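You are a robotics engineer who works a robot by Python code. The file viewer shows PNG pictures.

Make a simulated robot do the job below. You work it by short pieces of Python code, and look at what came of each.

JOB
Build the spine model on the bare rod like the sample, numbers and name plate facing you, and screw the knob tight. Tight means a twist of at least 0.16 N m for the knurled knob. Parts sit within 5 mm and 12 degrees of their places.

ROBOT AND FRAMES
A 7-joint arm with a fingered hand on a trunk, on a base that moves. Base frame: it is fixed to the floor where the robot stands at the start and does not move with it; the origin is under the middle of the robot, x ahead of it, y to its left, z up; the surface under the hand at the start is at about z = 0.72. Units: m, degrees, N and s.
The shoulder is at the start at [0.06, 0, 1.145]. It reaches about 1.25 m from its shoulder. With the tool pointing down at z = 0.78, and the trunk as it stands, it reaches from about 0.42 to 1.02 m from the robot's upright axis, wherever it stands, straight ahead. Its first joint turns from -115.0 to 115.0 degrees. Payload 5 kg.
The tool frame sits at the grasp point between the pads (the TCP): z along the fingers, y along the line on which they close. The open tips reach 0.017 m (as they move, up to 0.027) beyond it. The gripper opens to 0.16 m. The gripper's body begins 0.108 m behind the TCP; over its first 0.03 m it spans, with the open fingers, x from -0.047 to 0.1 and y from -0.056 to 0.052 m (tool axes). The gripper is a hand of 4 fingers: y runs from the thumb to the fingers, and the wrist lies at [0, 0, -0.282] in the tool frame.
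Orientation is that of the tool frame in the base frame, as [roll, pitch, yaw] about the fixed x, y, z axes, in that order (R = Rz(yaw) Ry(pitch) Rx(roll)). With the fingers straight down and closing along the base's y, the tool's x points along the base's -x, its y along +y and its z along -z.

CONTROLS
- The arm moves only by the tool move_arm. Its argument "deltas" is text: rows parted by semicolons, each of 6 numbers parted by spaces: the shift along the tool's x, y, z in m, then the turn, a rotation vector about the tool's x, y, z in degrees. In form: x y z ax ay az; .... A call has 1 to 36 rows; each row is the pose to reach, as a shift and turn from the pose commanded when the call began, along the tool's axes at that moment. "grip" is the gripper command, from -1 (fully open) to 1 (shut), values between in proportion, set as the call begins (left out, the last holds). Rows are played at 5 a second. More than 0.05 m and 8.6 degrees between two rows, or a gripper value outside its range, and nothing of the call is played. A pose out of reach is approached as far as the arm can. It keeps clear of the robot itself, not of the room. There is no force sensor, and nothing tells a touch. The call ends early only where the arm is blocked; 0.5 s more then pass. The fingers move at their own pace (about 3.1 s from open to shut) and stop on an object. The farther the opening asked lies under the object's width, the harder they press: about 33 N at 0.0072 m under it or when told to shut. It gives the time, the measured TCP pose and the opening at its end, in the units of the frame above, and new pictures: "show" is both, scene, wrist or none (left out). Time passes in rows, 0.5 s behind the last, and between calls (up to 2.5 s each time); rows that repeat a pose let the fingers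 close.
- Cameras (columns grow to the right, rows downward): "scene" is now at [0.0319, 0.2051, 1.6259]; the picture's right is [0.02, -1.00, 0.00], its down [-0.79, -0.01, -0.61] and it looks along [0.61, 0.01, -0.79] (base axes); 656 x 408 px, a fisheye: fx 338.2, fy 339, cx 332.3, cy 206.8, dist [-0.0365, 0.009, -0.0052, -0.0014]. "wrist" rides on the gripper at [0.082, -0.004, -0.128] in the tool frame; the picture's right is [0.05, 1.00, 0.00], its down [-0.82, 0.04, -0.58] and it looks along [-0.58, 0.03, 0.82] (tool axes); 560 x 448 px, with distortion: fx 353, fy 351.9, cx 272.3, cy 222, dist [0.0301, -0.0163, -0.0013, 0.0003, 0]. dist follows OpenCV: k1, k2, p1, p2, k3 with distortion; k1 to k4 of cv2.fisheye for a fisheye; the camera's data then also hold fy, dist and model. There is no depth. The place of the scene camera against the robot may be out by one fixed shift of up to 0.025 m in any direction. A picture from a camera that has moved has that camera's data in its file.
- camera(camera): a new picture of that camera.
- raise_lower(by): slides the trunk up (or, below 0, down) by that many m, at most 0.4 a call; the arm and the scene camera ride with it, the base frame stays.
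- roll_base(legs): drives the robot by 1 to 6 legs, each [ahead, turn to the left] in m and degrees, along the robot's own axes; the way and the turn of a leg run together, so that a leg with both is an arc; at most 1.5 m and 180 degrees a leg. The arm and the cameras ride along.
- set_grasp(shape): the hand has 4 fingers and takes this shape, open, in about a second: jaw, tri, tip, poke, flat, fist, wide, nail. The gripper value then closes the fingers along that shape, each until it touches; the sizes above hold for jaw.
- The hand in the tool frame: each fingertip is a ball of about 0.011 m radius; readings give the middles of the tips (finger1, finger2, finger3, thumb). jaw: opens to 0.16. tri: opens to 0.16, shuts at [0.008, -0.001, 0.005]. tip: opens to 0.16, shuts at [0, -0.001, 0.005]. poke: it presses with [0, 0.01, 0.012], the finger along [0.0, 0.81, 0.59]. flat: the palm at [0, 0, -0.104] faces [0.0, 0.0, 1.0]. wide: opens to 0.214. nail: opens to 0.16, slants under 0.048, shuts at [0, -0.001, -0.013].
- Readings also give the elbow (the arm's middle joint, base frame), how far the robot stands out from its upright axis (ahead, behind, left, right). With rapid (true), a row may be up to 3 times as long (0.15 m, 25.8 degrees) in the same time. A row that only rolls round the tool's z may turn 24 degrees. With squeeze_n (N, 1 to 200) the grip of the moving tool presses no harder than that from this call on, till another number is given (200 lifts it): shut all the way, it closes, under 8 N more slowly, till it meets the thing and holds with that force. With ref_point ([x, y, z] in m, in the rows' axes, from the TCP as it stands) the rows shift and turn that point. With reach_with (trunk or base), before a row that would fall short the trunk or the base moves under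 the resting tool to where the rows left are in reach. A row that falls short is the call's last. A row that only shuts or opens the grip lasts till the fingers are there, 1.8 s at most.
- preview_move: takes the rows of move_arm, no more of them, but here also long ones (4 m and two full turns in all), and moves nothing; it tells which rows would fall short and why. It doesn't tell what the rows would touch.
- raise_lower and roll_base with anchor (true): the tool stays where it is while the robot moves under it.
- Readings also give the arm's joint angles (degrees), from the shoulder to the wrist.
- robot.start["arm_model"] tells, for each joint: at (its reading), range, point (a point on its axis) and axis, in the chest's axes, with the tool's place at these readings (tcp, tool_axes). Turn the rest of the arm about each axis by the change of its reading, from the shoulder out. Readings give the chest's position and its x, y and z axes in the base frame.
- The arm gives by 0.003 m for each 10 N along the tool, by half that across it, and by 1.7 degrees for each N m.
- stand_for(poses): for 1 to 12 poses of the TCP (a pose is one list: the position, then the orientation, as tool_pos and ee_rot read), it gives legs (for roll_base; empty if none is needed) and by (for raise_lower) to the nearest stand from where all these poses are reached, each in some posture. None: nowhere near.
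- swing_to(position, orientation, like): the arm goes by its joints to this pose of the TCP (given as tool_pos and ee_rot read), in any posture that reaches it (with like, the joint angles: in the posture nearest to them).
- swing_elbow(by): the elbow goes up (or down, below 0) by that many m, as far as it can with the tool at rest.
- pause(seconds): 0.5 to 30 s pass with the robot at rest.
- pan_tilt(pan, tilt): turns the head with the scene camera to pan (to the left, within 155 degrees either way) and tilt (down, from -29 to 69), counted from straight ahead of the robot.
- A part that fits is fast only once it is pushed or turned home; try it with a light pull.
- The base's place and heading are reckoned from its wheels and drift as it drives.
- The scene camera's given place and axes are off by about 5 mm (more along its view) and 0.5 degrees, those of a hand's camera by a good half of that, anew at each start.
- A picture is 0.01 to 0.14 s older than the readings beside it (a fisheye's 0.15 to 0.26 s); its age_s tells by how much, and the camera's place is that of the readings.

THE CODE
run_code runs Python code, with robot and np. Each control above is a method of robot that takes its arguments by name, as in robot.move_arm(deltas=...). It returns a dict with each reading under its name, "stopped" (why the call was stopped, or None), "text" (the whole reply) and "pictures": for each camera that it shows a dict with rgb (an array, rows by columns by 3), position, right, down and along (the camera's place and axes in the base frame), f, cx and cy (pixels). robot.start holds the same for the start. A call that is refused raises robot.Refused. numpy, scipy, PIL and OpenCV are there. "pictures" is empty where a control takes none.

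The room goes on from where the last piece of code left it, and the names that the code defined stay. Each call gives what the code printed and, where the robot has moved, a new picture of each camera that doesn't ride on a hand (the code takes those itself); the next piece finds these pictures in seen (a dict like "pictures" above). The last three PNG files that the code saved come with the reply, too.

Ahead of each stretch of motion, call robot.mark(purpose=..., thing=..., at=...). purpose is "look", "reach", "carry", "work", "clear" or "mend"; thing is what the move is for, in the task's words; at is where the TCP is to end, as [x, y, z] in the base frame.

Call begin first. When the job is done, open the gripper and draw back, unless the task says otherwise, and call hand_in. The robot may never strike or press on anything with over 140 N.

Request:
begin()

```text
The code runs in /workdir/runs/start0.
time: 0.0
tool_pos: [0.6476, 0.1967, 1.0242]
ee_rot: [179.9, 0.0, -180.0]
opening: 0.16
shape: jaw
fingertips: [[0.0303, 0.0898, 0.0067], [0.0001, 0.0902, 0.0072], [-0.03, 0.0901, 0.0073], [-0.0008, -0.0914, 0.0037]]
joint angles: [-4.0, 25.7, 18.3, 107.1, -10.4, 48.8, -62.6]
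elbow: [0.3107, 0.032, 1.5756]
trunk travel left (down, up): [-0.5, 0.49]
robot x, y, heading: [-0.0027, -0.0005, 0.3]
stands out: [0.715, 0.31, 0.35, 0.35]
chest position: [-0.0004, 0.0011, 1.1464]
chest axes: [[1.0, 0.0, -0.0001], [0.0, 1.0, -0.0001], [0.0001, 0.0001, 1.0]]
head pan, tilt: [1.1, 52.6]
at 0 s; pictures: scene
```

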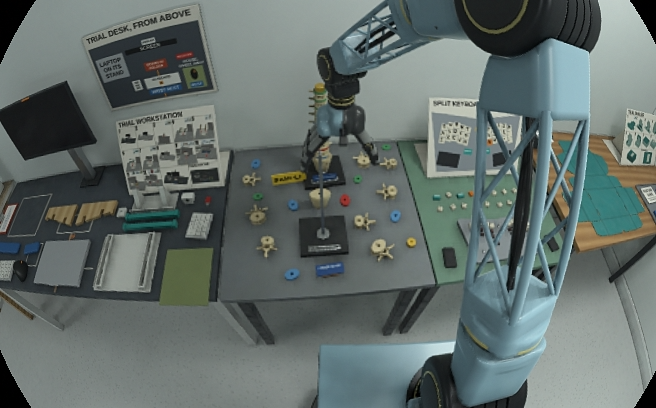

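```python
import numpy as np, cv2
from PIL import Image
print(robot.start.keys())
for k,v in robot.start.items():
    if k not in('pictures',): print(k, v)
r=robot.camera(camera='scene'); s=r['pictures']['scene']
r2=robot.camera(camera='wrist'); w=r2['pictures']['wrist']
print({k:v for k,v in s.items() if k!='rgb'})
print({k:v for k,v in w.items() if k!='rgb'})
im=Image.fromarray(s['rgb']).crop((210,70,450,310)).resize((1200,1200),Image.BICUBIC); im.save('a.png')
Image.fromarray(w['rgb']).resize((1120,896),Image.BICUBIC).save('b.png')
```

```text
dict_keys(['stopped', 'text', 'time', 'tool_pos', 'ee_rot', 'opening', 'shape', 'fingertips', 'joint angles', 'elbow', 'trunk travel left (down, up)', 'robot x, y, heading', 'stands out', 'chest position', 'chest axes', 'head pan, tilt', 'pictures', 'arm_model'])
stopped None
text time: 0.0
tool_pos: [0.6476, 0.1967, 1.0242]
ee_rot: [179.9, 0.0, -180.0]
opening: 0.16
shape: jaw
fingertips: [[0.0303, 0.0898, 0.0067], [0.0001, 0.0902, 0.0072], [-0.03, 0.0901, 0.0073], [-0.0008, -0.0914, 0.0037]]
joint angles: [-4.0, 25.7, 18.3, 107.1, -10.4, 48.8, -62.6]
elbow: [0.3107, 0.032, 1.5756]
trunk travel left (down, up): [-0.5, 0.49]
robot x, y, heading: [-0.0027, -0.0005, 0.3]
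stands out: [0.715, 0.31, 0.35, 0.35]
chest position: [-0.0004, 0.0011, 1.1464]
chest axes: [[1.0, 0.0, -0.0001], [0.0, 1.0, -0.0001], [0.0001, 0.0001, 1.0]]
head pan, tilt: [1.1, 52.6]
time 0.0
tool_pos [0.6476, 0.1967, 1.0242]
ee_rot [179.9, 0.0, -180.0]
opening 0.16
shape jaw
fingertips [[0.0303, 0.0898, 0.0067], [0.0001, 0.0902, 0.0072], [-0.03, 0.0901, 0.0073], [-0.0008, -0.0914, 0.0037]]
joint angles [-4.0, 25.7, 18.3, 107.1, -10.4, 48.8, -62.6]
elbow [0.3107, 0.032, 1.5756]
trunk travel left (down, up) [-0.5, 0.49]
robot x, y, heading [-0.0027, -0.0005, 0.3]
stands out [0.715, 0.31, 0.35, 0.35]
chest position [-0.0004, 0.0011, 1.1464]
chest axes [[1.0, 0.0, -0.0001], [0.0, 1.0, -0.0001], [0.0001, 0.0001, 1.0]]
head pan, tilt [1.1, 52.6]
arm_model {'at': [-3.97, 25.72, 18.3, 107.12, -10.36, 48.76, -62.58], 'range': [[-112.0, 112.0], [-18.0, 155.0], [-147.0, 147.0], [2.0, 147.0], [-164.0, 164.0], [-115.0, 115.0], [-172.0, 172.0]], 'point': [[0.0599, -0.0001, -0.0999], [0.0599, -0.0001, 0.0001], [0.1247, 0.0043, 0.135], [0.3119, 0.0309, 0.432], [0.4388, 0.088, 0.3668], [0.6479, 0.1968, 0.1604], [0.6479, 0.1969, 0.0904]], 'axis': [[0.0001, 0.0001, -1.0], [-0.0692, 0.9976, 0.0001], [0.4329, 0.0299, 0.901], [-0.3478, 0.9276, 0.1363], [0.6674, 0.3471, -0.6589], [-0.4606, 0.8876, 0.0011], [-0.0001, 0.0012, -1.0]], 'slides': [False, False, False, False, False, False, False], 'tcp': [0.6479, 0.1971, -0.1213], 'tool_axes': [[-1.0, -0.0001, 0.0001], [-0.0001, 1.0, 0.0012], [-0.0001, 0.0012, -1.0]]}
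{'position': array([0.0319, 0.2051, 1.6259]), 'right': array([ 1.880e-02, -9.998e-01,  1.000e-04]), 'down': array([-0.7946, -0.015 , -0.607 ]), 'along': array([ 0.6069,  0.0113, -0.7947]), 'f': 338.2, 'cx': 332.3, 'cy': 206.8, 'fy': 339.0, 'dist': array([-0.0365,  0.009 , -0.0052, -0.0014]), 'model': 'fisheye', 'age_s': 0.219}
{'position': array([0.5666, 0.1934, 1.1527]), 'right': array([-0.0524,  0.9987,  0.0026]), 'down': array([0.816 , 0.0413, 0.5766]), 'along': array([ 0.5757,  0.0324, -0.8171]), 'f': 353.0, 'cx': 272.3, 'cy': 222.0, 'fy': 351.9, 'dist': array([ 0.0301, -0.0163, -0.0013,  0.0003,  0.    ]), 'model': 'radial', 'age_s': 0.028}
at 0 s; pictures: a.png, b.png
```

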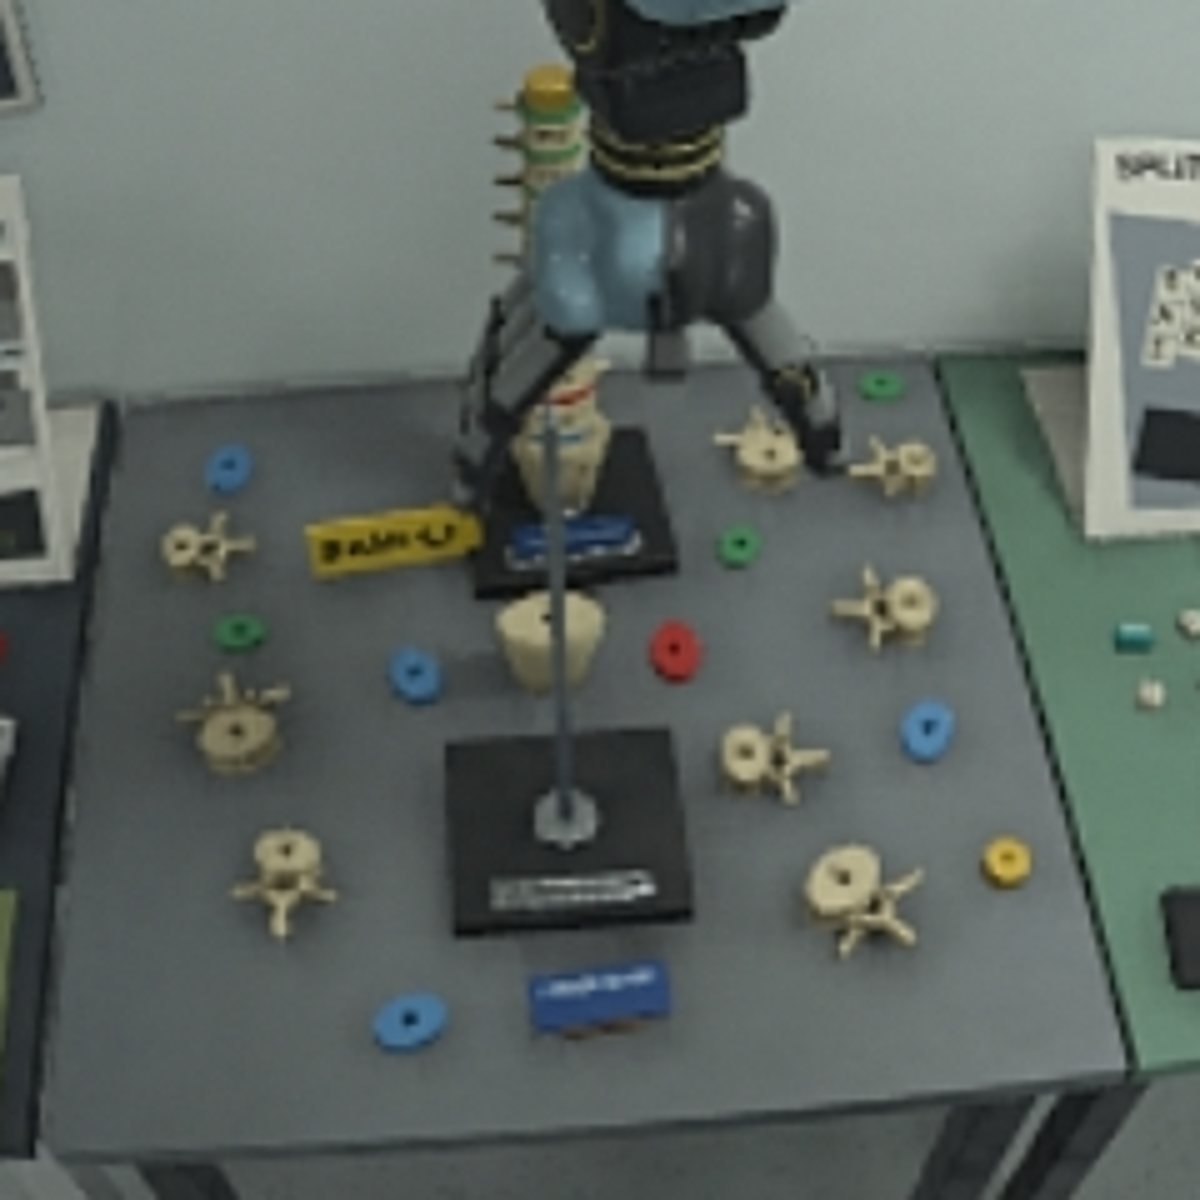

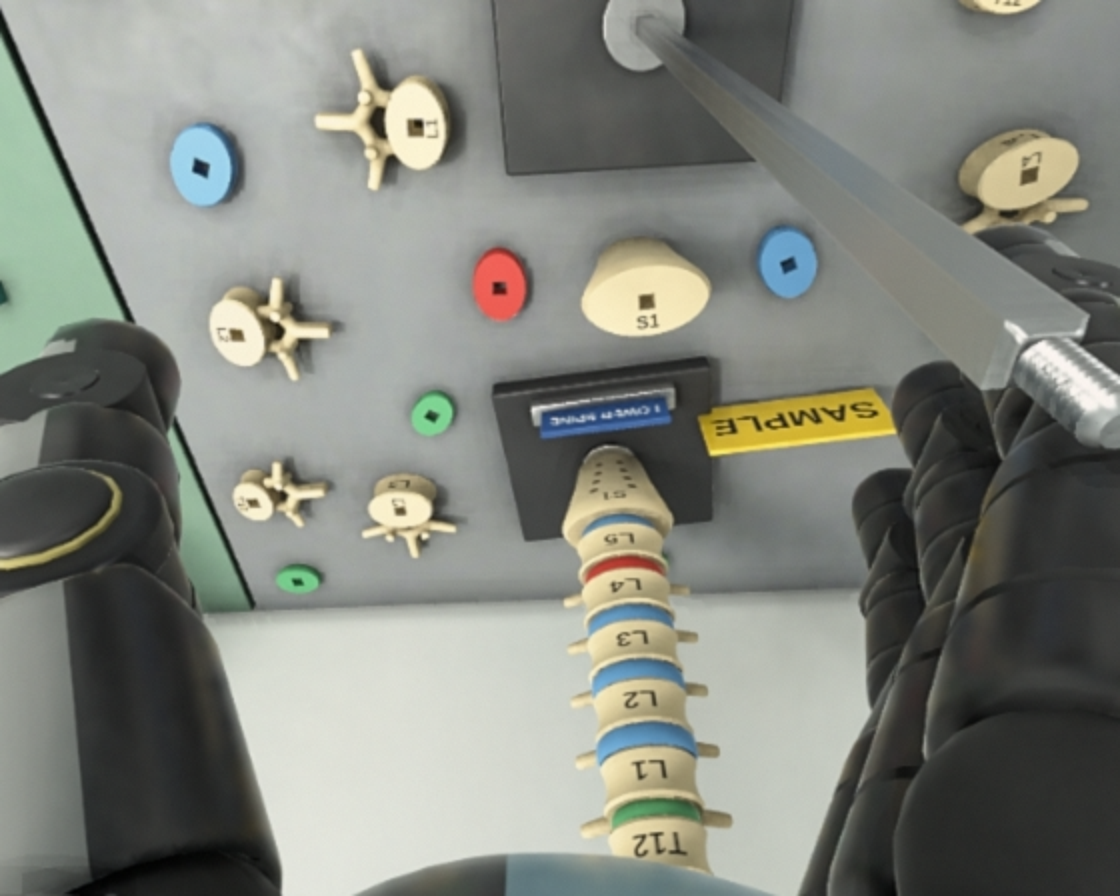

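```python
from scipy.spatial.transform import Rotation as Rot
def Kof(c): return np.array([[c['f'],0,c['cx']],[0,c['fy'],c['cy']],[0,0,1.]])
def Rof(c): return np.stack([c['right'],c['down'],c['along']],1)
def ray(c,uv):
    uv=np.array(uv,float).reshape(-1,1,2)
    if c['model']=='fisheye': n=cv2.fisheye.undistortPoints(uv,Kof(c),np.array(c['dist'],float))
    else: n=cv2.undistortPoints(uv,Kof(c),np.array(c['dist'],float))
    n=n.reshape(-1,2); d=np.c_[n,np.ones(len(n))]@Rof(c).T
    return d/np.linalg.norm(d,axis=1,keepdims=True)
def proj(c,P):
    P=np.array(P,float).reshape(-1,3); X=(P-c['position'])@Rof(c)
    if c['model']=='fisheye': uv,_=cv2.fisheye.projectPoints(X.reshape(-1,1,3),np.zeros(3),np.zeros(3),Kof(c),np.array(c['dist'],float))
    else: uv,_=cv2.projectPoints(X.reshape(-1,1,3),np.zeros(3),np.zeros(3),Kof(c),np.array(c['dist'],float))
    return uv.reshape(-1,2)
def onz(c,uv,z):
    d=ray(c,uv); t=(z-c['position'][2])/d[:,2]
    return c['position']+d*t[:,None]
def tri(obs):
    A=np.zeros((3,3));b=np.zeros(3);L=[]
    for c,uv in obs:
        d=ray(c,uv)[0]; M=np.eye(3)-np.outer(d,d); A+=M;b+=M@c['position'];L.append((M,c['position']))
    p=np.linalg.solve(A,b)
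    return p,[round(float(np.linalg.norm(M@(p-o))),4) for M,o in L]
def crop(c,box,sc,name,rot=False,grid=None):
    im=Image.fromarray(c['rgb']).crop(box); im=im.resize((int(im.width*sc),int(im.height*sc)),Image.BICUBIC)
    if rot: im=im.rotate(180)
    im.save(name)
np.set_printoptions(precision=4,suppress=True)
S0,W0=s,w
def sp(x,y): return (210+(x+.5)/5-.5,70+(y+.5)/5-.5)
def wp(x,y): return ((x+.5)/2-.5,(y+.5)/2-.5)
pairs={'blueR':((927,727),(201,167)),'L1?':((745,750),(416,127)),'red':((674,649),(500,288)),'S1':((549,618),(647,301)),'blueL':((415,672),(789,264)),'L4':((236,731),(1030,175)),
'green':((740,543),(432,416)),'L2':((911,601),(236,334)),'greenfar':((881,383),(298,581)),'v':((769,453),(400,510)),'v2':((914,458),(252,502)),'rodbase':((566,815),(645,28)),'rodtop':((549,400),(1105,425))}
for k,(a,b) in pairs.items():
    print(k,tri([(S0,sp(*a)),(W0,wp(*b))]))
```

```text
blueR (array([0.6772, 0.0113, 0.7428]), [0.001, 0.001])
L1? (array([0.6476, 0.1326, 0.7557]), [0.001, 0.001])
red (array([0.7402, 0.1767, 0.7403]), [0.001, 0.001])
S1 (array([0.722 , 0.2587, 0.7924]), [0.0006, 0.0006])
blueL (array([0.7163, 0.3497, 0.7414]), [0.0004, 0.0004])
L4 (array([0.6565, 0.4612, 0.754 ]), [0.0001, 0.0001])
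green (array([0.8361, 0.1304, 0.7414]), [0.0002, 0.0002])
L2 (array([0.7709, 0.0163, 0.7586]), [0.0003, 0.0003])
greenfar (array([1.0008, 0.0158, 0.7465]), [0.0014, 0.0014])
v (array([0.897 , 0.1093, 0.7714]), [0.0002, 0.0002])
v2 (array([0.9033, 0.0021, 0.7628]), [0.0008, 0.0008])
rodbase (array([0.598 , 0.2447, 0.7534]), [0.0001, 0.0001])
rodtop (array([0.599 , 0.2454, 1.0986]), [0.0009, 0.0009])
at 0 s; pictures: none, as the robot has not moved
```

```python
def avg(cam,n=6):
    ps=[robot.camera(camera=cam)['pictures'][cam] for i in range(n)]
    c=dict(ps[-1]); c['rgb']=np.mean([p['rgb'].astype(float) for p in ps],0).round().astype(np.uint8)
    print('noise',np.std(ps[0]['rgb'].astype(float)-ps[-1]['rgb']))
    return c
W0=avg('wrist'); S0=avg('scene')
crop(W0,(70,10,280,310),5,'a.png',rot=True)
crop(W0,(230,100,460,448),4,'b.png',rot=True)
crop(W0,(420,0,560,240),6,'c.png',rot=True)
```

```text
noise 6.624724688519309
noise 1.0793424539015049
at 0 s; pictures: a.png, b.png, c.png
```

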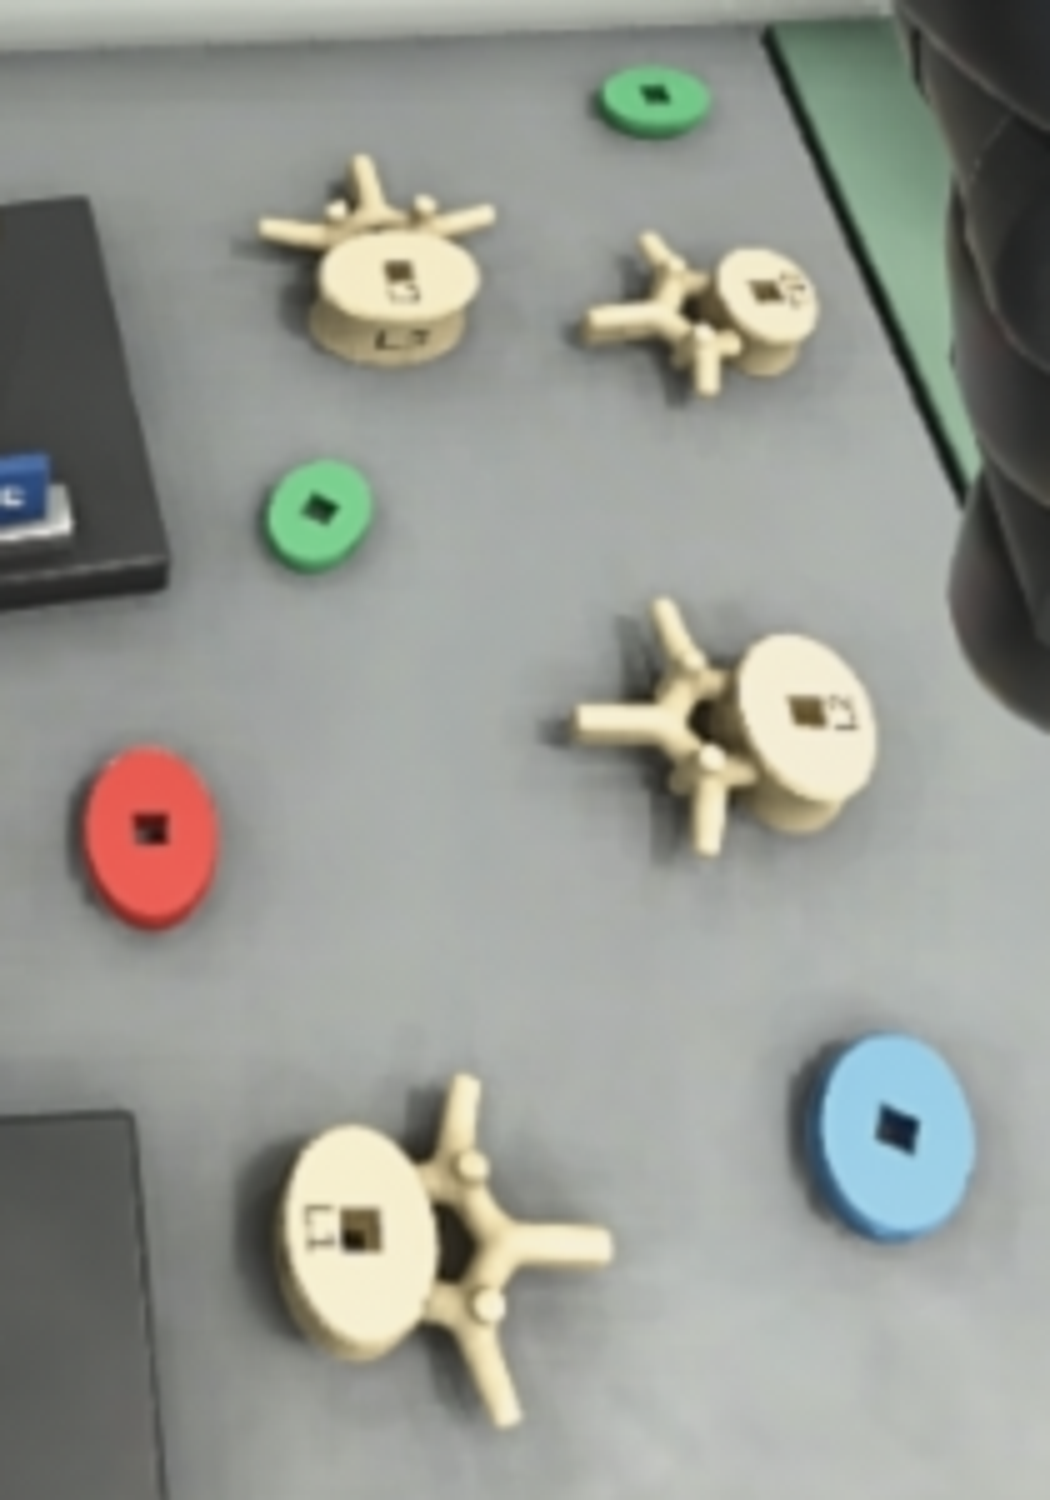

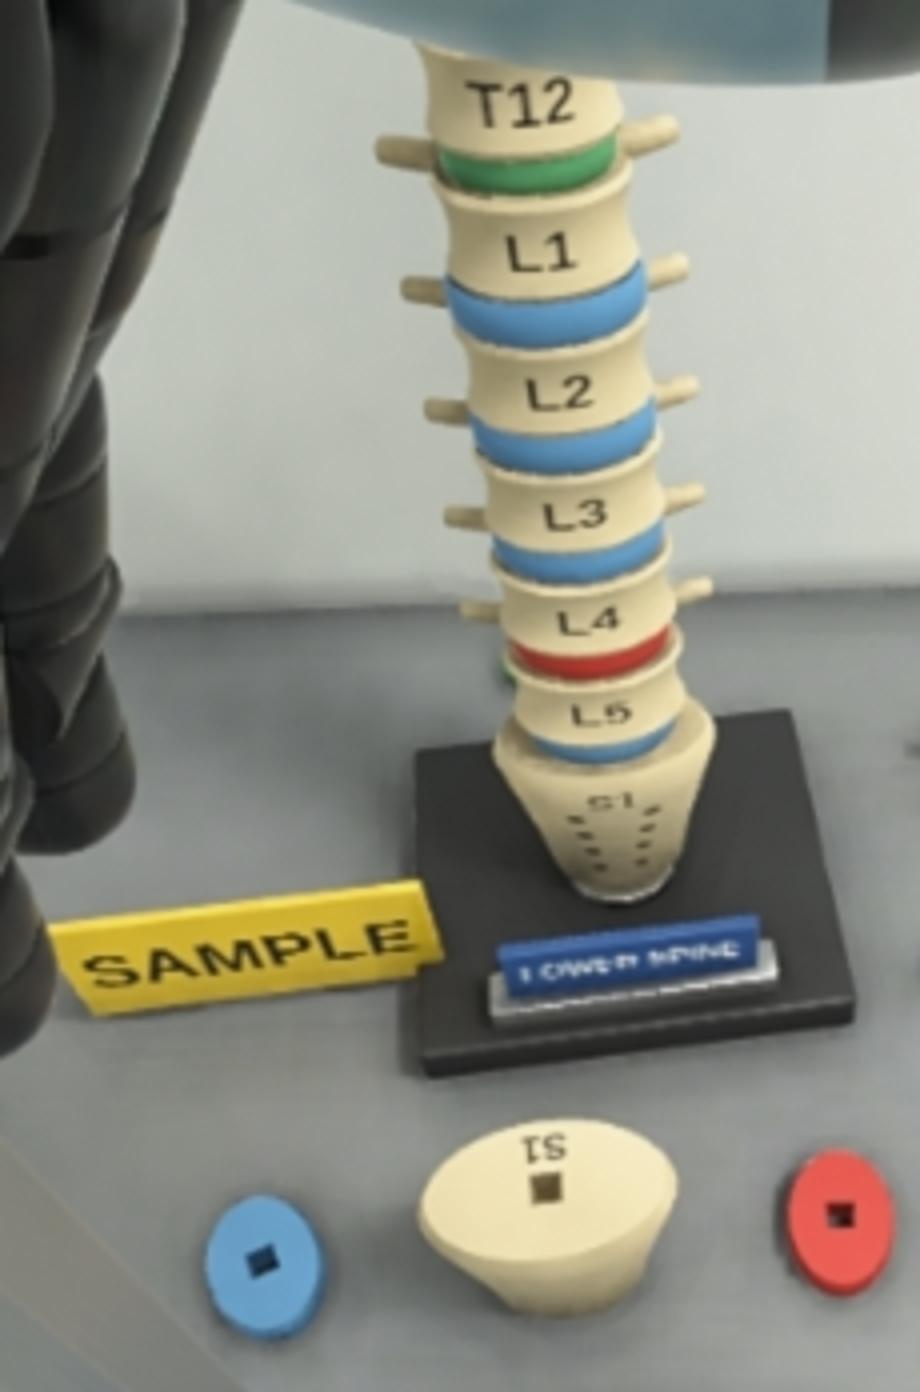

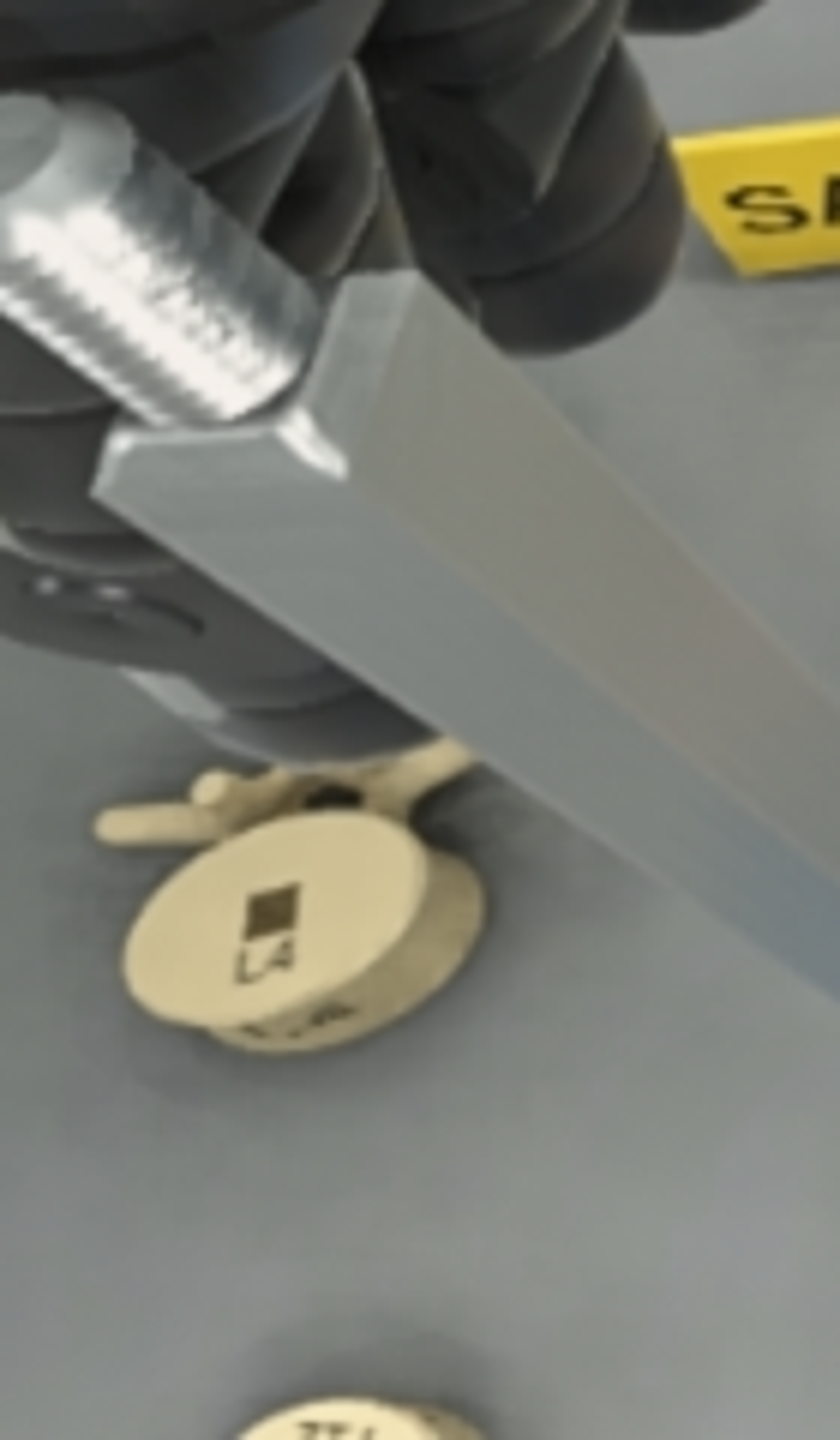

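```python
from scipy.spatial.transform import Slerp
def Rrpy(e): return Rot.from_euler('xyz',e,degrees=True).as_matrix()
def Rz(a): return Rot.from_euler('z',a,degrees=True).as_matrix()
def Ry(a): return Rot.from_euler('y',a,degrees=True).as_matrix()
def Rx(a): return Rot.from_euler('x',a,degrees=True).as_matrix()
def Rdown(az,lean=0):
    # az: azimuth of the tool's x (camera side); lean>0: hand leans to the camera side
    return Rz(az)@Rx(180)@Ry(-lean)
print(Rdown(180,30))
class St: pass
G=St(); G.p=np.array(robot.start['tool_pos']); G.R=Rdown(180); G.last=robot.start; G.pics={}
def rows_of(poses):
    out=[]
    for p,R in poses:
        d=G.R.T@(np.array(p)-G.p); rv=Rot.from_matrix(G.R.T@R).as_rotvec(degrees=True)
        out.append(np.r_[d,rv])
    return out
def txt(rows): return '; '.join(' '.join('%.5f'%v for v in r) for r in rows)
r=robot.preview_move(deltas=txt(rows_of([([0.66,0.2,1.19],Rdown(180)),([0.72,0.25,1.19],Rdown(90)),([0.72,0.26,1.0],Rdown(0)),([0.722,0.259,0.775],Rdown(0))])))
print(r)
print(r2.keys()); print(r2['text'])
crop(S0,(300,0,620,408),3,'a.png')
```

```text
[[-0.866  0.     0.5  ]
 [ 0.     1.     0.   ]
 [-0.5    0.    -0.866]]
{'stopped': None, 'text': 'every row is in reach\nfingertips at the last pose, as now bent (base frame): [[0.752, 0.17, 0.767], [0.722, 0.17, 0.767], [0.692, 0.17, 0.767], [0.722, 0.352, 0.77]]', 'every row is in reach': '', 'fingertips at the last pose, as now bent (base frame)': [[0.752, 0.17, 0.767], [0.722, 0.17, 0.767], [0.692, 0.17, 0.767], [0.722, 0.352, 0.77]], 'pictures': {}}
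dict_keys(['stopped', 'text', 'taken', 'pictures'])
taken
at 0 s; pictures: scene, a.png
```

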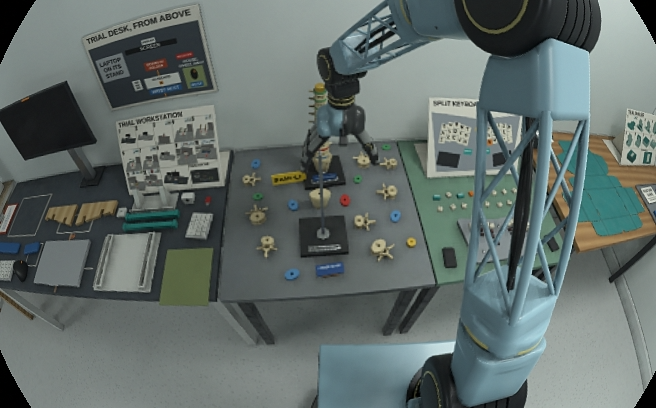

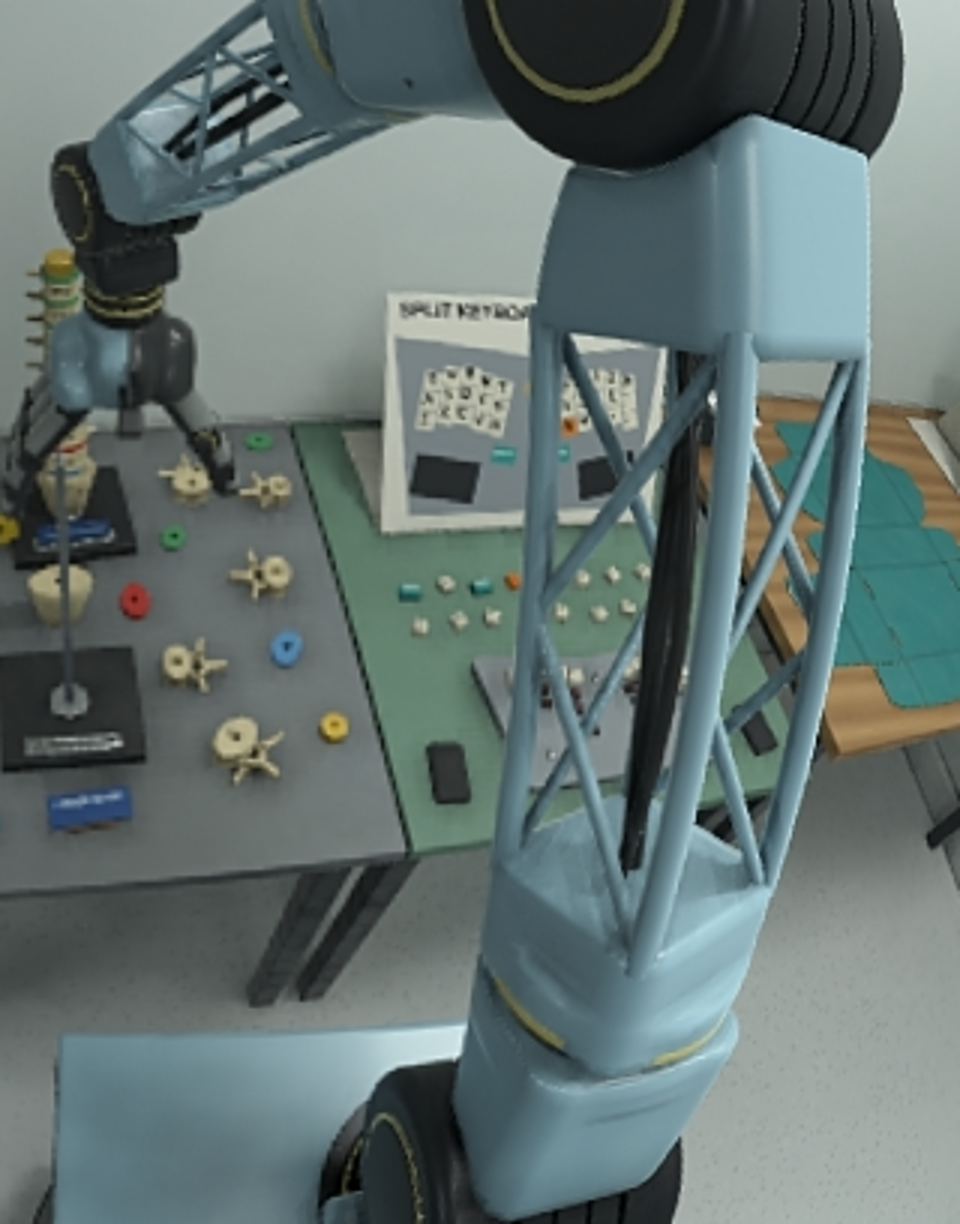

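```python
from scipy.ndimage import gaussian_filter1d
def path(wps,step=0.04,ang=8.0,blend=0.02,ease=True):
    # wps: list of (pos,R); from the commanded pose; corners rounded; eased ends
    P=[G.p.copy()]+[np.array(w[0],float) for w in wps]; Rs=[G.R]+[w[1] for w in wps]
    dp=[];dq=[]
    for i in range(len(P)-1):
        L=np.linalg.norm(P[i+1]-P[i]); A=np.degrees(Rot.from_matrix(Rs[i].T@Rs[i+1]).magnitude())
        n=max(2,int(np.ceil(max(L/step,A/ang)*40)))
        sl=Slerp([0,1],Rot.from_matrix([Rs[i],Rs[i+1]]))
        t=np.arange(n)/n
        dp.append(P[i]+t[:,None]*(P[i+1]-P[i])); dq.append(sl(t).as_quat())
    dp=np.vstack(dp+[P[-1][None]]); dq=np.vstack(dq+[Rot.from_matrix(Rs[-1]).as_quat()[None]])
    for i in range(1,len(dq)):
        if dq[i]@dq[i-1]<0: dq[i]*=-1
    k=int(40*(1.5 if ease else 0.5))   # box filter: rounds corners and eases ends
    def sm(a):
        a=np.vstack([np.repeat(a[:1],k-1,0),a,np.repeat(a[-1:],k-1,0)]); c=np.cumsum(np.vstack([np.zeros((1,a.shape[1])),a]),0)
        return (c[k:]-c[:-k])/k
    dp=sm(dp);dq=sm(dq)
    n=max(1,int(np.ceil((len(dp)-1)/40))); idx=np.round(np.linspace(0,len(dp)-1,n+1)[1:]).astype(int)
    return [(dp[i],Rot.from_quat(dq[i]).as_matrix()) for i in idx]
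def play(poses,quiet=False,**kw):
    while poses:
        ch,poses=poses[:36],poses[36:]
        r=robot.move_arm(deltas=txt(rows_of(ch)),**kw)
        G.last=r
        if r['stopped']:
            print('STOPPED',r['text']); G.p=np.array(r['tool_pos']); G.R=Rrpy(r['ee_rot']); raise RuntimeError('stopped')
        G.p,G.R=np.array(ch[-1][0]),ch[-1][1]
    if not quiet: status()
    return r
def status():
    r=G.last; e=np.array(r['tool_pos'])-G.p; er=Rot.from_matrix(Rrpy(r['ee_rot'])@G.R.T).as_rotvec(degrees=True)
    print('t',r['time'],'tcp',r['tool_pos'],'err mm',(e*1000).round(1),'deg',er.round(2),'open',r['opening'],'q',r['joint angles'],'elb',r['elbow'],'chest',r['chest position'])
def go(wps,step=0.04,ang=8.0,ease=True,**kw): return play(path(wps,step,ang,ease=ease),**kw)
def snap(name,cam='wrist',n=6):
    ps=[robot.camera(camera=cam)['pictures'][cam] for i in range(n)]
    c=dict(ps[-1]); c['rgb']=np.mean([p['rgb'].astype(float) for p in ps],0).round().astype(np.uint8)
    c['tp']=np.array(G.last['tool_pos']); c['tR']=Rrpy(G.last['ee_rot']); c['cp']=G.p.copy(); c['cR']=G.R.copy(); c['tips']=G.last['fingertips']
    G.pics[name]=c; return c
def show(c,name='a.png',sc=2,rot=False): crop(c,(0,0,c['rgb'].shape[1],c['rgb'].shape[0]),sc,name,rot)
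W0=snap('w0'); S0=snap('s0','scene')
robot.mark(purpose='reach',thing='sacrum S1',at=[0.722,0.259,0.775])
go([([0.66,0.205,1.16],Rdown(180))])
c=snap('w1'); show(c,'a.png',2,True)
print(c['tR'].T@(c['position']-c['tp']), c['tR'].T@Rof(c)); c=W0; print(c['tR'].T@(c['position']-c['tp']), c['tR'].T@Rof(c))
print(G.last['text'])
```

```text
t 1.4 tcp [0.6626, 0.2057, 1.1596] err mm [ 2.6  0.7 -0.4] deg [0.1 0.  0. ] open 0.16 q [-3.0, 19.9, 20.0, 96.9, -7.4, 64.4, -64.9] elb [0.2666, 0.026, 1.6007] chest [-0.0004, 0.0011, 1.1464]
[ 0.0821 -0.0031 -0.1253] [[ 0.0522 -0.8146 -0.5777]
 [ 0.9986  0.0429  0.0298]
 [ 0.0005 -0.5784  0.8158]]
[ 0.081  -0.0031 -0.1285] [[ 0.0524 -0.816  -0.5757]
 [ 0.9987  0.0423  0.031 ]
 [-0.0009 -0.5765  0.8172]]
time: 1.4
tool_pos: [0.6626, 0.2057, 1.1596]
ee_rot: [179.9, 0.0, -180.0]
opening: 0.16
shape: jaw
fingertips: [[0.0307, 0.0905, 0.0061], [-0.0003, 0.09, 0.0061], [-0.0301, 0.0898, 0.0058], [-0.0008, -0.0914, 0.0037]]
joint angles: [-3.0, 19.9, 20.0, 96.9, -7.4, 64.4, -64.9]
elbow: [0.2666, 0.026, 1.6007]
joints allow a turn about the tool's z of: [250.0, -150.0]
trunk travel left (down, up): [-0.5, 0.49]
robot x, y, heading: [-0.0027, -0.0005, 0.3]
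stands out: [0.725, 0.31, 0.35, 0.35]
chest position: [-0.0004, 0.0011, 1.1464]
chest axes: [[1.0, 0.0, -0.0001], [0.0, 1.0, -0.0001], [0.0001, 0.0001, 1.0]]
head pan, tilt: [1.1, 52.6]
at 1 s; pictures: scene, a.png
```

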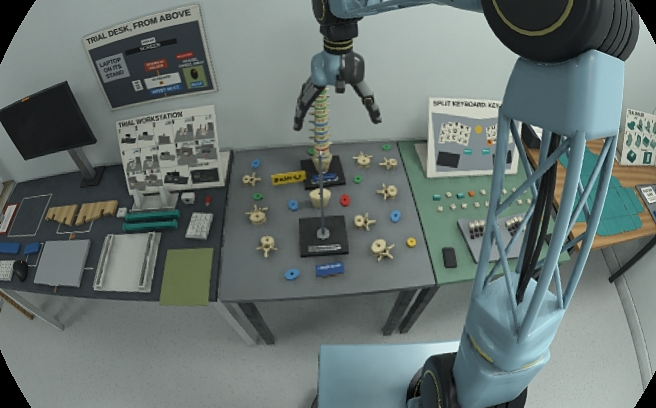

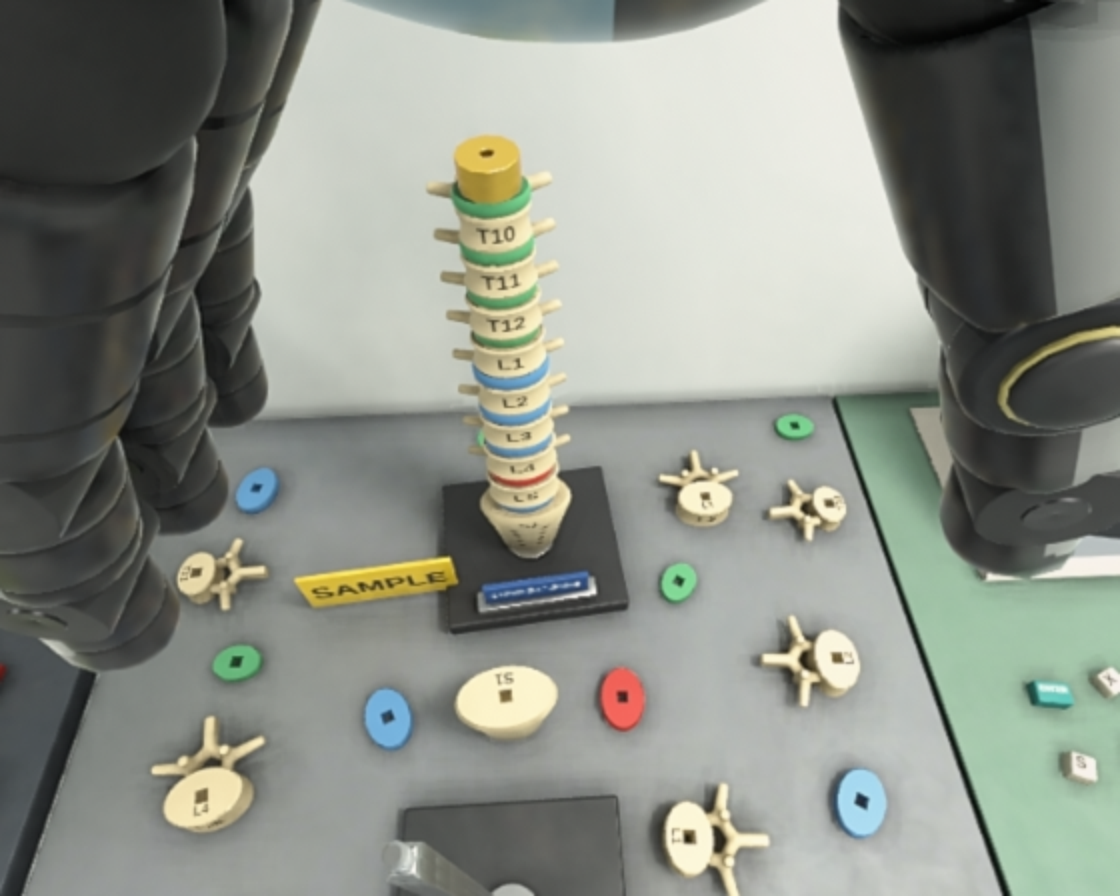

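```python
for i in range(3):
    rr=robot.camera(camera='wrist'); c=rr['pictures']['wrist']; print(c['position'],c['along'],c['age_s'],rr['text'])
print(G.pics['w1']['position'])
S1p=snap('s1','scene'); print(S1p['position'],S0['position'])
crop(S1p,(270,70,390,300),6,'a.png')
print([m for m in dir(robot) if not m.startswith('_')])
```

```text
[0.5805 0.2024 1.2849] [ 0.5777  0.0312 -0.8157] 0.024 taken
[0.5805 0.2024 1.2849] [ 0.5777  0.0312 -0.8157] 0.024 taken
[0.5805 0.2024 1.2849] [ 0.5777  0.0312 -0.8157] 0.024 taken
[0.5805 0.2024 1.2849]
[0.0319 0.2051 1.6259] [0.0319 0.2051 1.6259]
['Refused', 'start']
at 1 s; pictures: a.png
```

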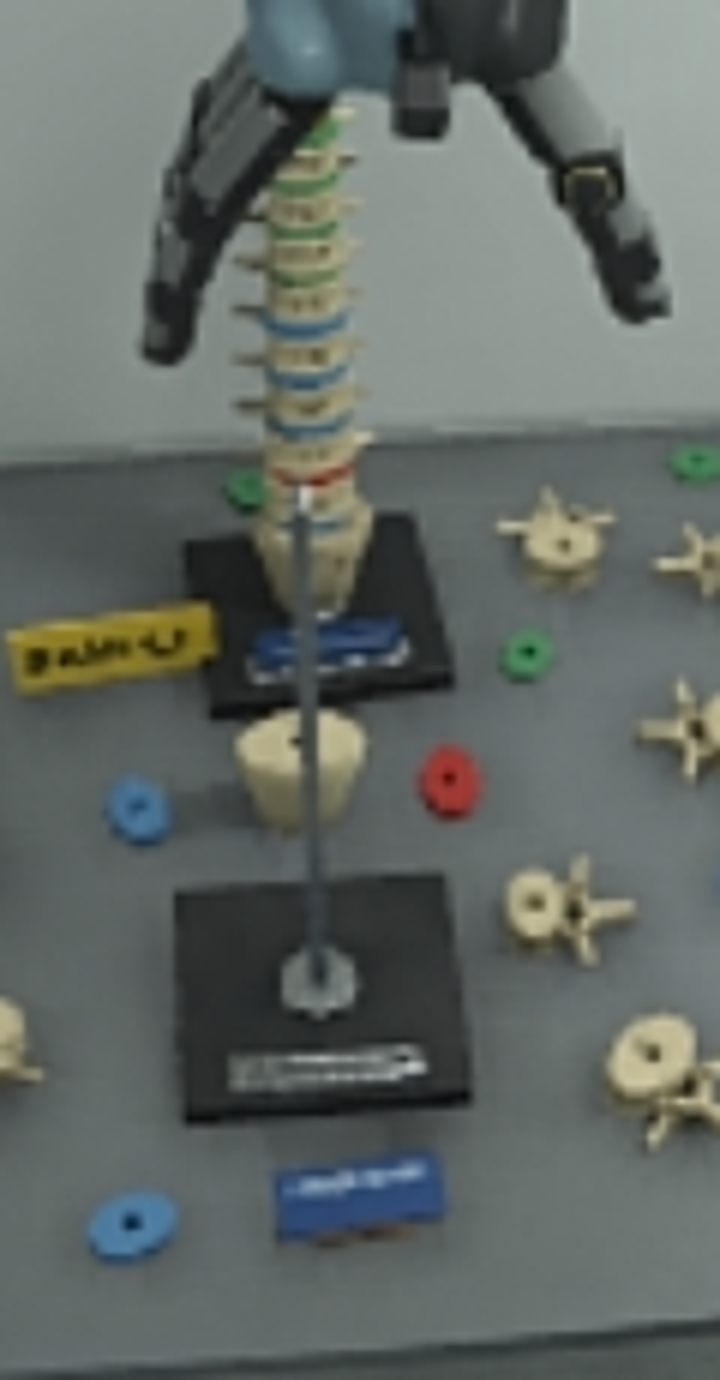

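```python
G.last=robot.set_grasp(shape='tip'); print(G.last['text'])
c=snap('w1b')
go([([0.69,0.23,1.165],Rdown(90))],grip=-0.25)
c=snap('w2'); show(c,'a.png',2); print(c['tips'],c['position'])
s=snap('s2','scene'); crop(s,(250,0,430,200),6,'b.png')
```

```text
time: 2.3
tool_pos: [0.6625, 0.2058, 1.1591]
ee_rot: [179.9, 0.0, -180.0]
opening: 0.16
shape: tip
fingertips: [[0.03, 0.1242, -0.0144], [-0.0003, 0.09, 0.0061], [-0.03, 0.1241, -0.0141], [0.0, -0.0924, 0.0041]]
joint angles: [-3.0, 20.0, 20.0, 96.9, -7.4, 64.4, -64.9]
elbow: [0.2688, 0.0267, 1.5992]
trunk travel left (down, up): [-0.5, 0.49]
robot x, y, heading: [-0.0027, -0.0005, 0.3]
stands out: [0.725, 0.31, 0.35, 0.35]
chest position: [-0.0004, 0.0011, 1.1464]
chest axes: [[1.0, 0.0, -0.0001], [0.0, 1.0, -0.0001], [0.0001, 0.0001, 1.0]]
head pan, tilt: [1.1, 52.6]
t 5.4 tcp [0.6898, 0.2283, 1.1634] err mm [-0.2 -1.7 -1.6] deg [ 0.   0.1 -0. ] open 0.0984 q [-17.0, 22.6, 4.1, 90.9, -1.8, 66.6, 21.5] elb [0.2826, 0.073, 1.5904] chest [-0.0005, 0.001, 1.1464]
[[0.0298, 0.1253, -0.0152], [-0.0002, 0.0609, 0.0062], [-0.0302, 0.1257, -0.0154], [0.0005, -0.063, 0.004]] [0.6859 0.3122 1.2914]
at 5 s; pictures: scene, a.png, b.png
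```

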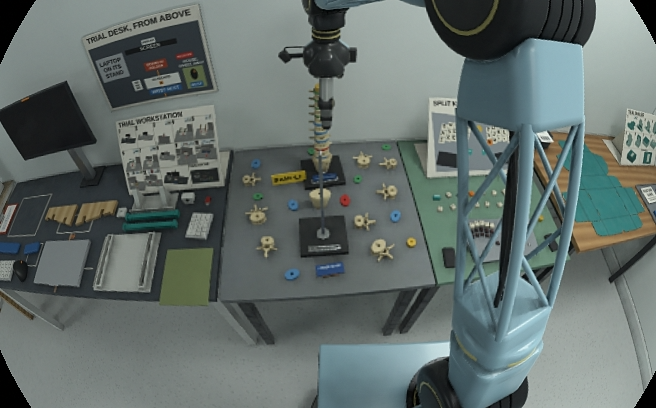

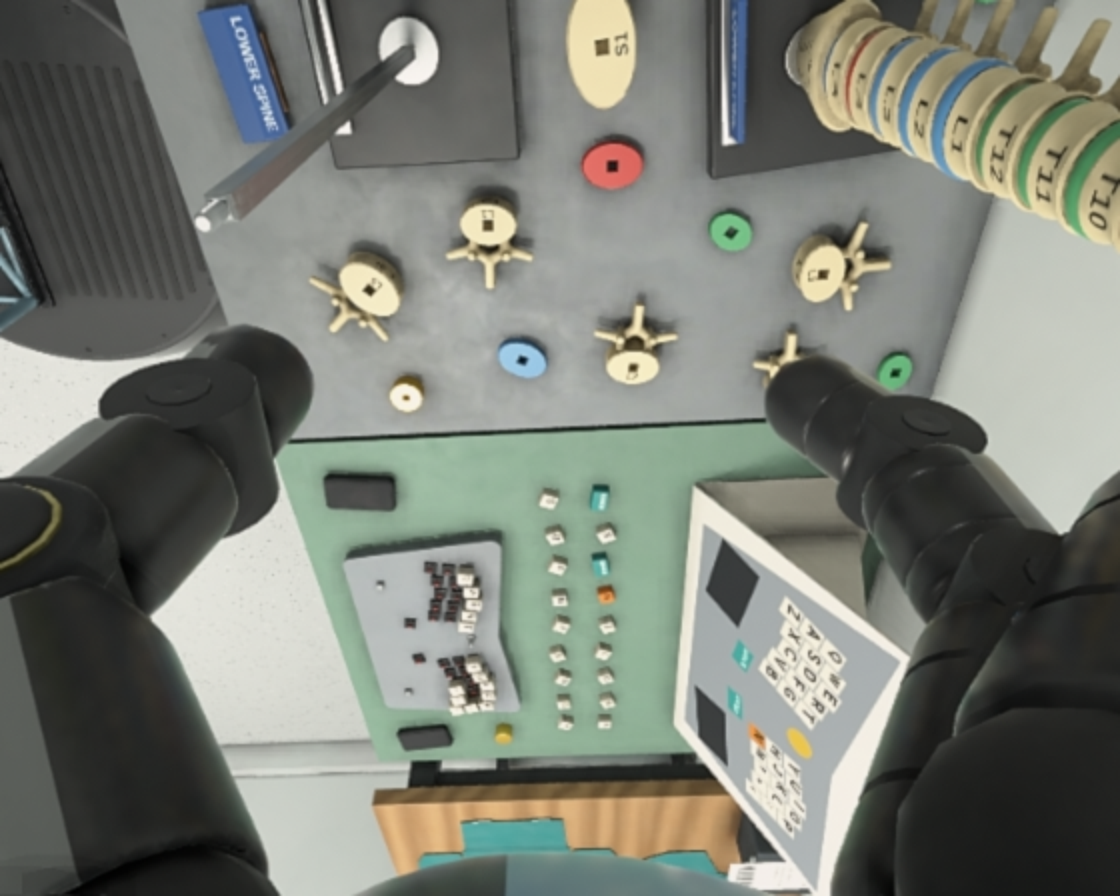

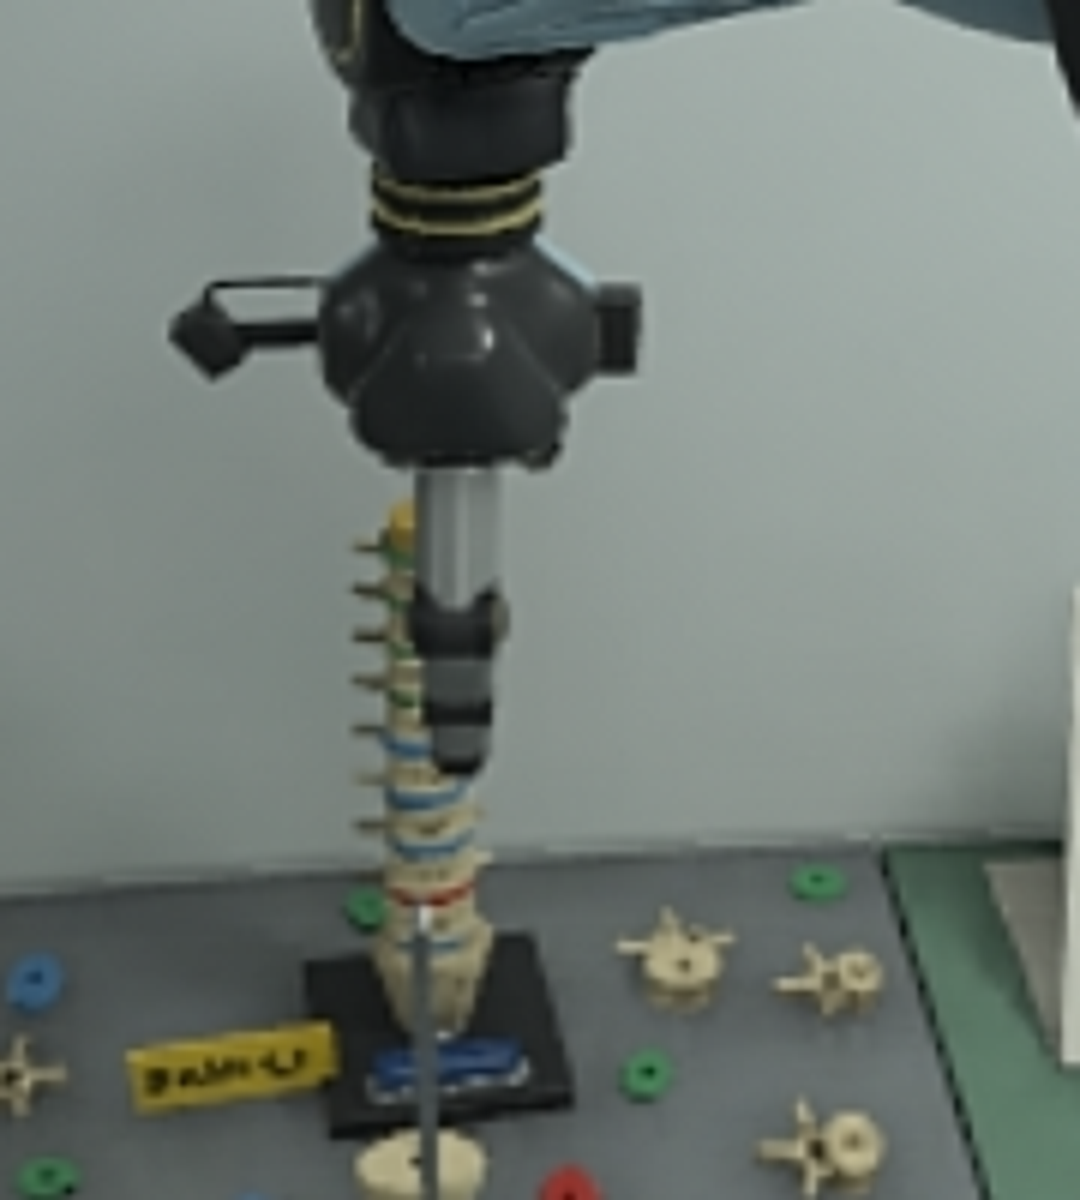

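```python
go([([0.72,0.257,1.15],Rdown(0))])
c=snap('w3'); show(c,'a.png',2); print(c['tips'],c['position'])
s=snap('s3','scene'); crop(s,(230,0,410,200),6,'b.png')
```

```text
t 8.4 tcp [0.7218, 0.2581, 1.15] err mm [1.8 1.1 0. ] deg [ 0.1 -0.  -0.3] open 0.0984 q [-30.3, 27.8, -12.8, 85.3, 6.5, 67.6, 106.6] elb [0.2984, 0.1312, 1.5667] chest [-0.0006, 0.001, 1.1464]
[[0.0298, 0.1253, -0.0152], [-0.0002, 0.0609, 0.0062], [-0.0302, 0.1257, -0.0154], [0.0005, -0.063, 0.004]] [0.8026 0.2624 1.2783]
at 8 s; pictures: scene, a.png, b.png
```

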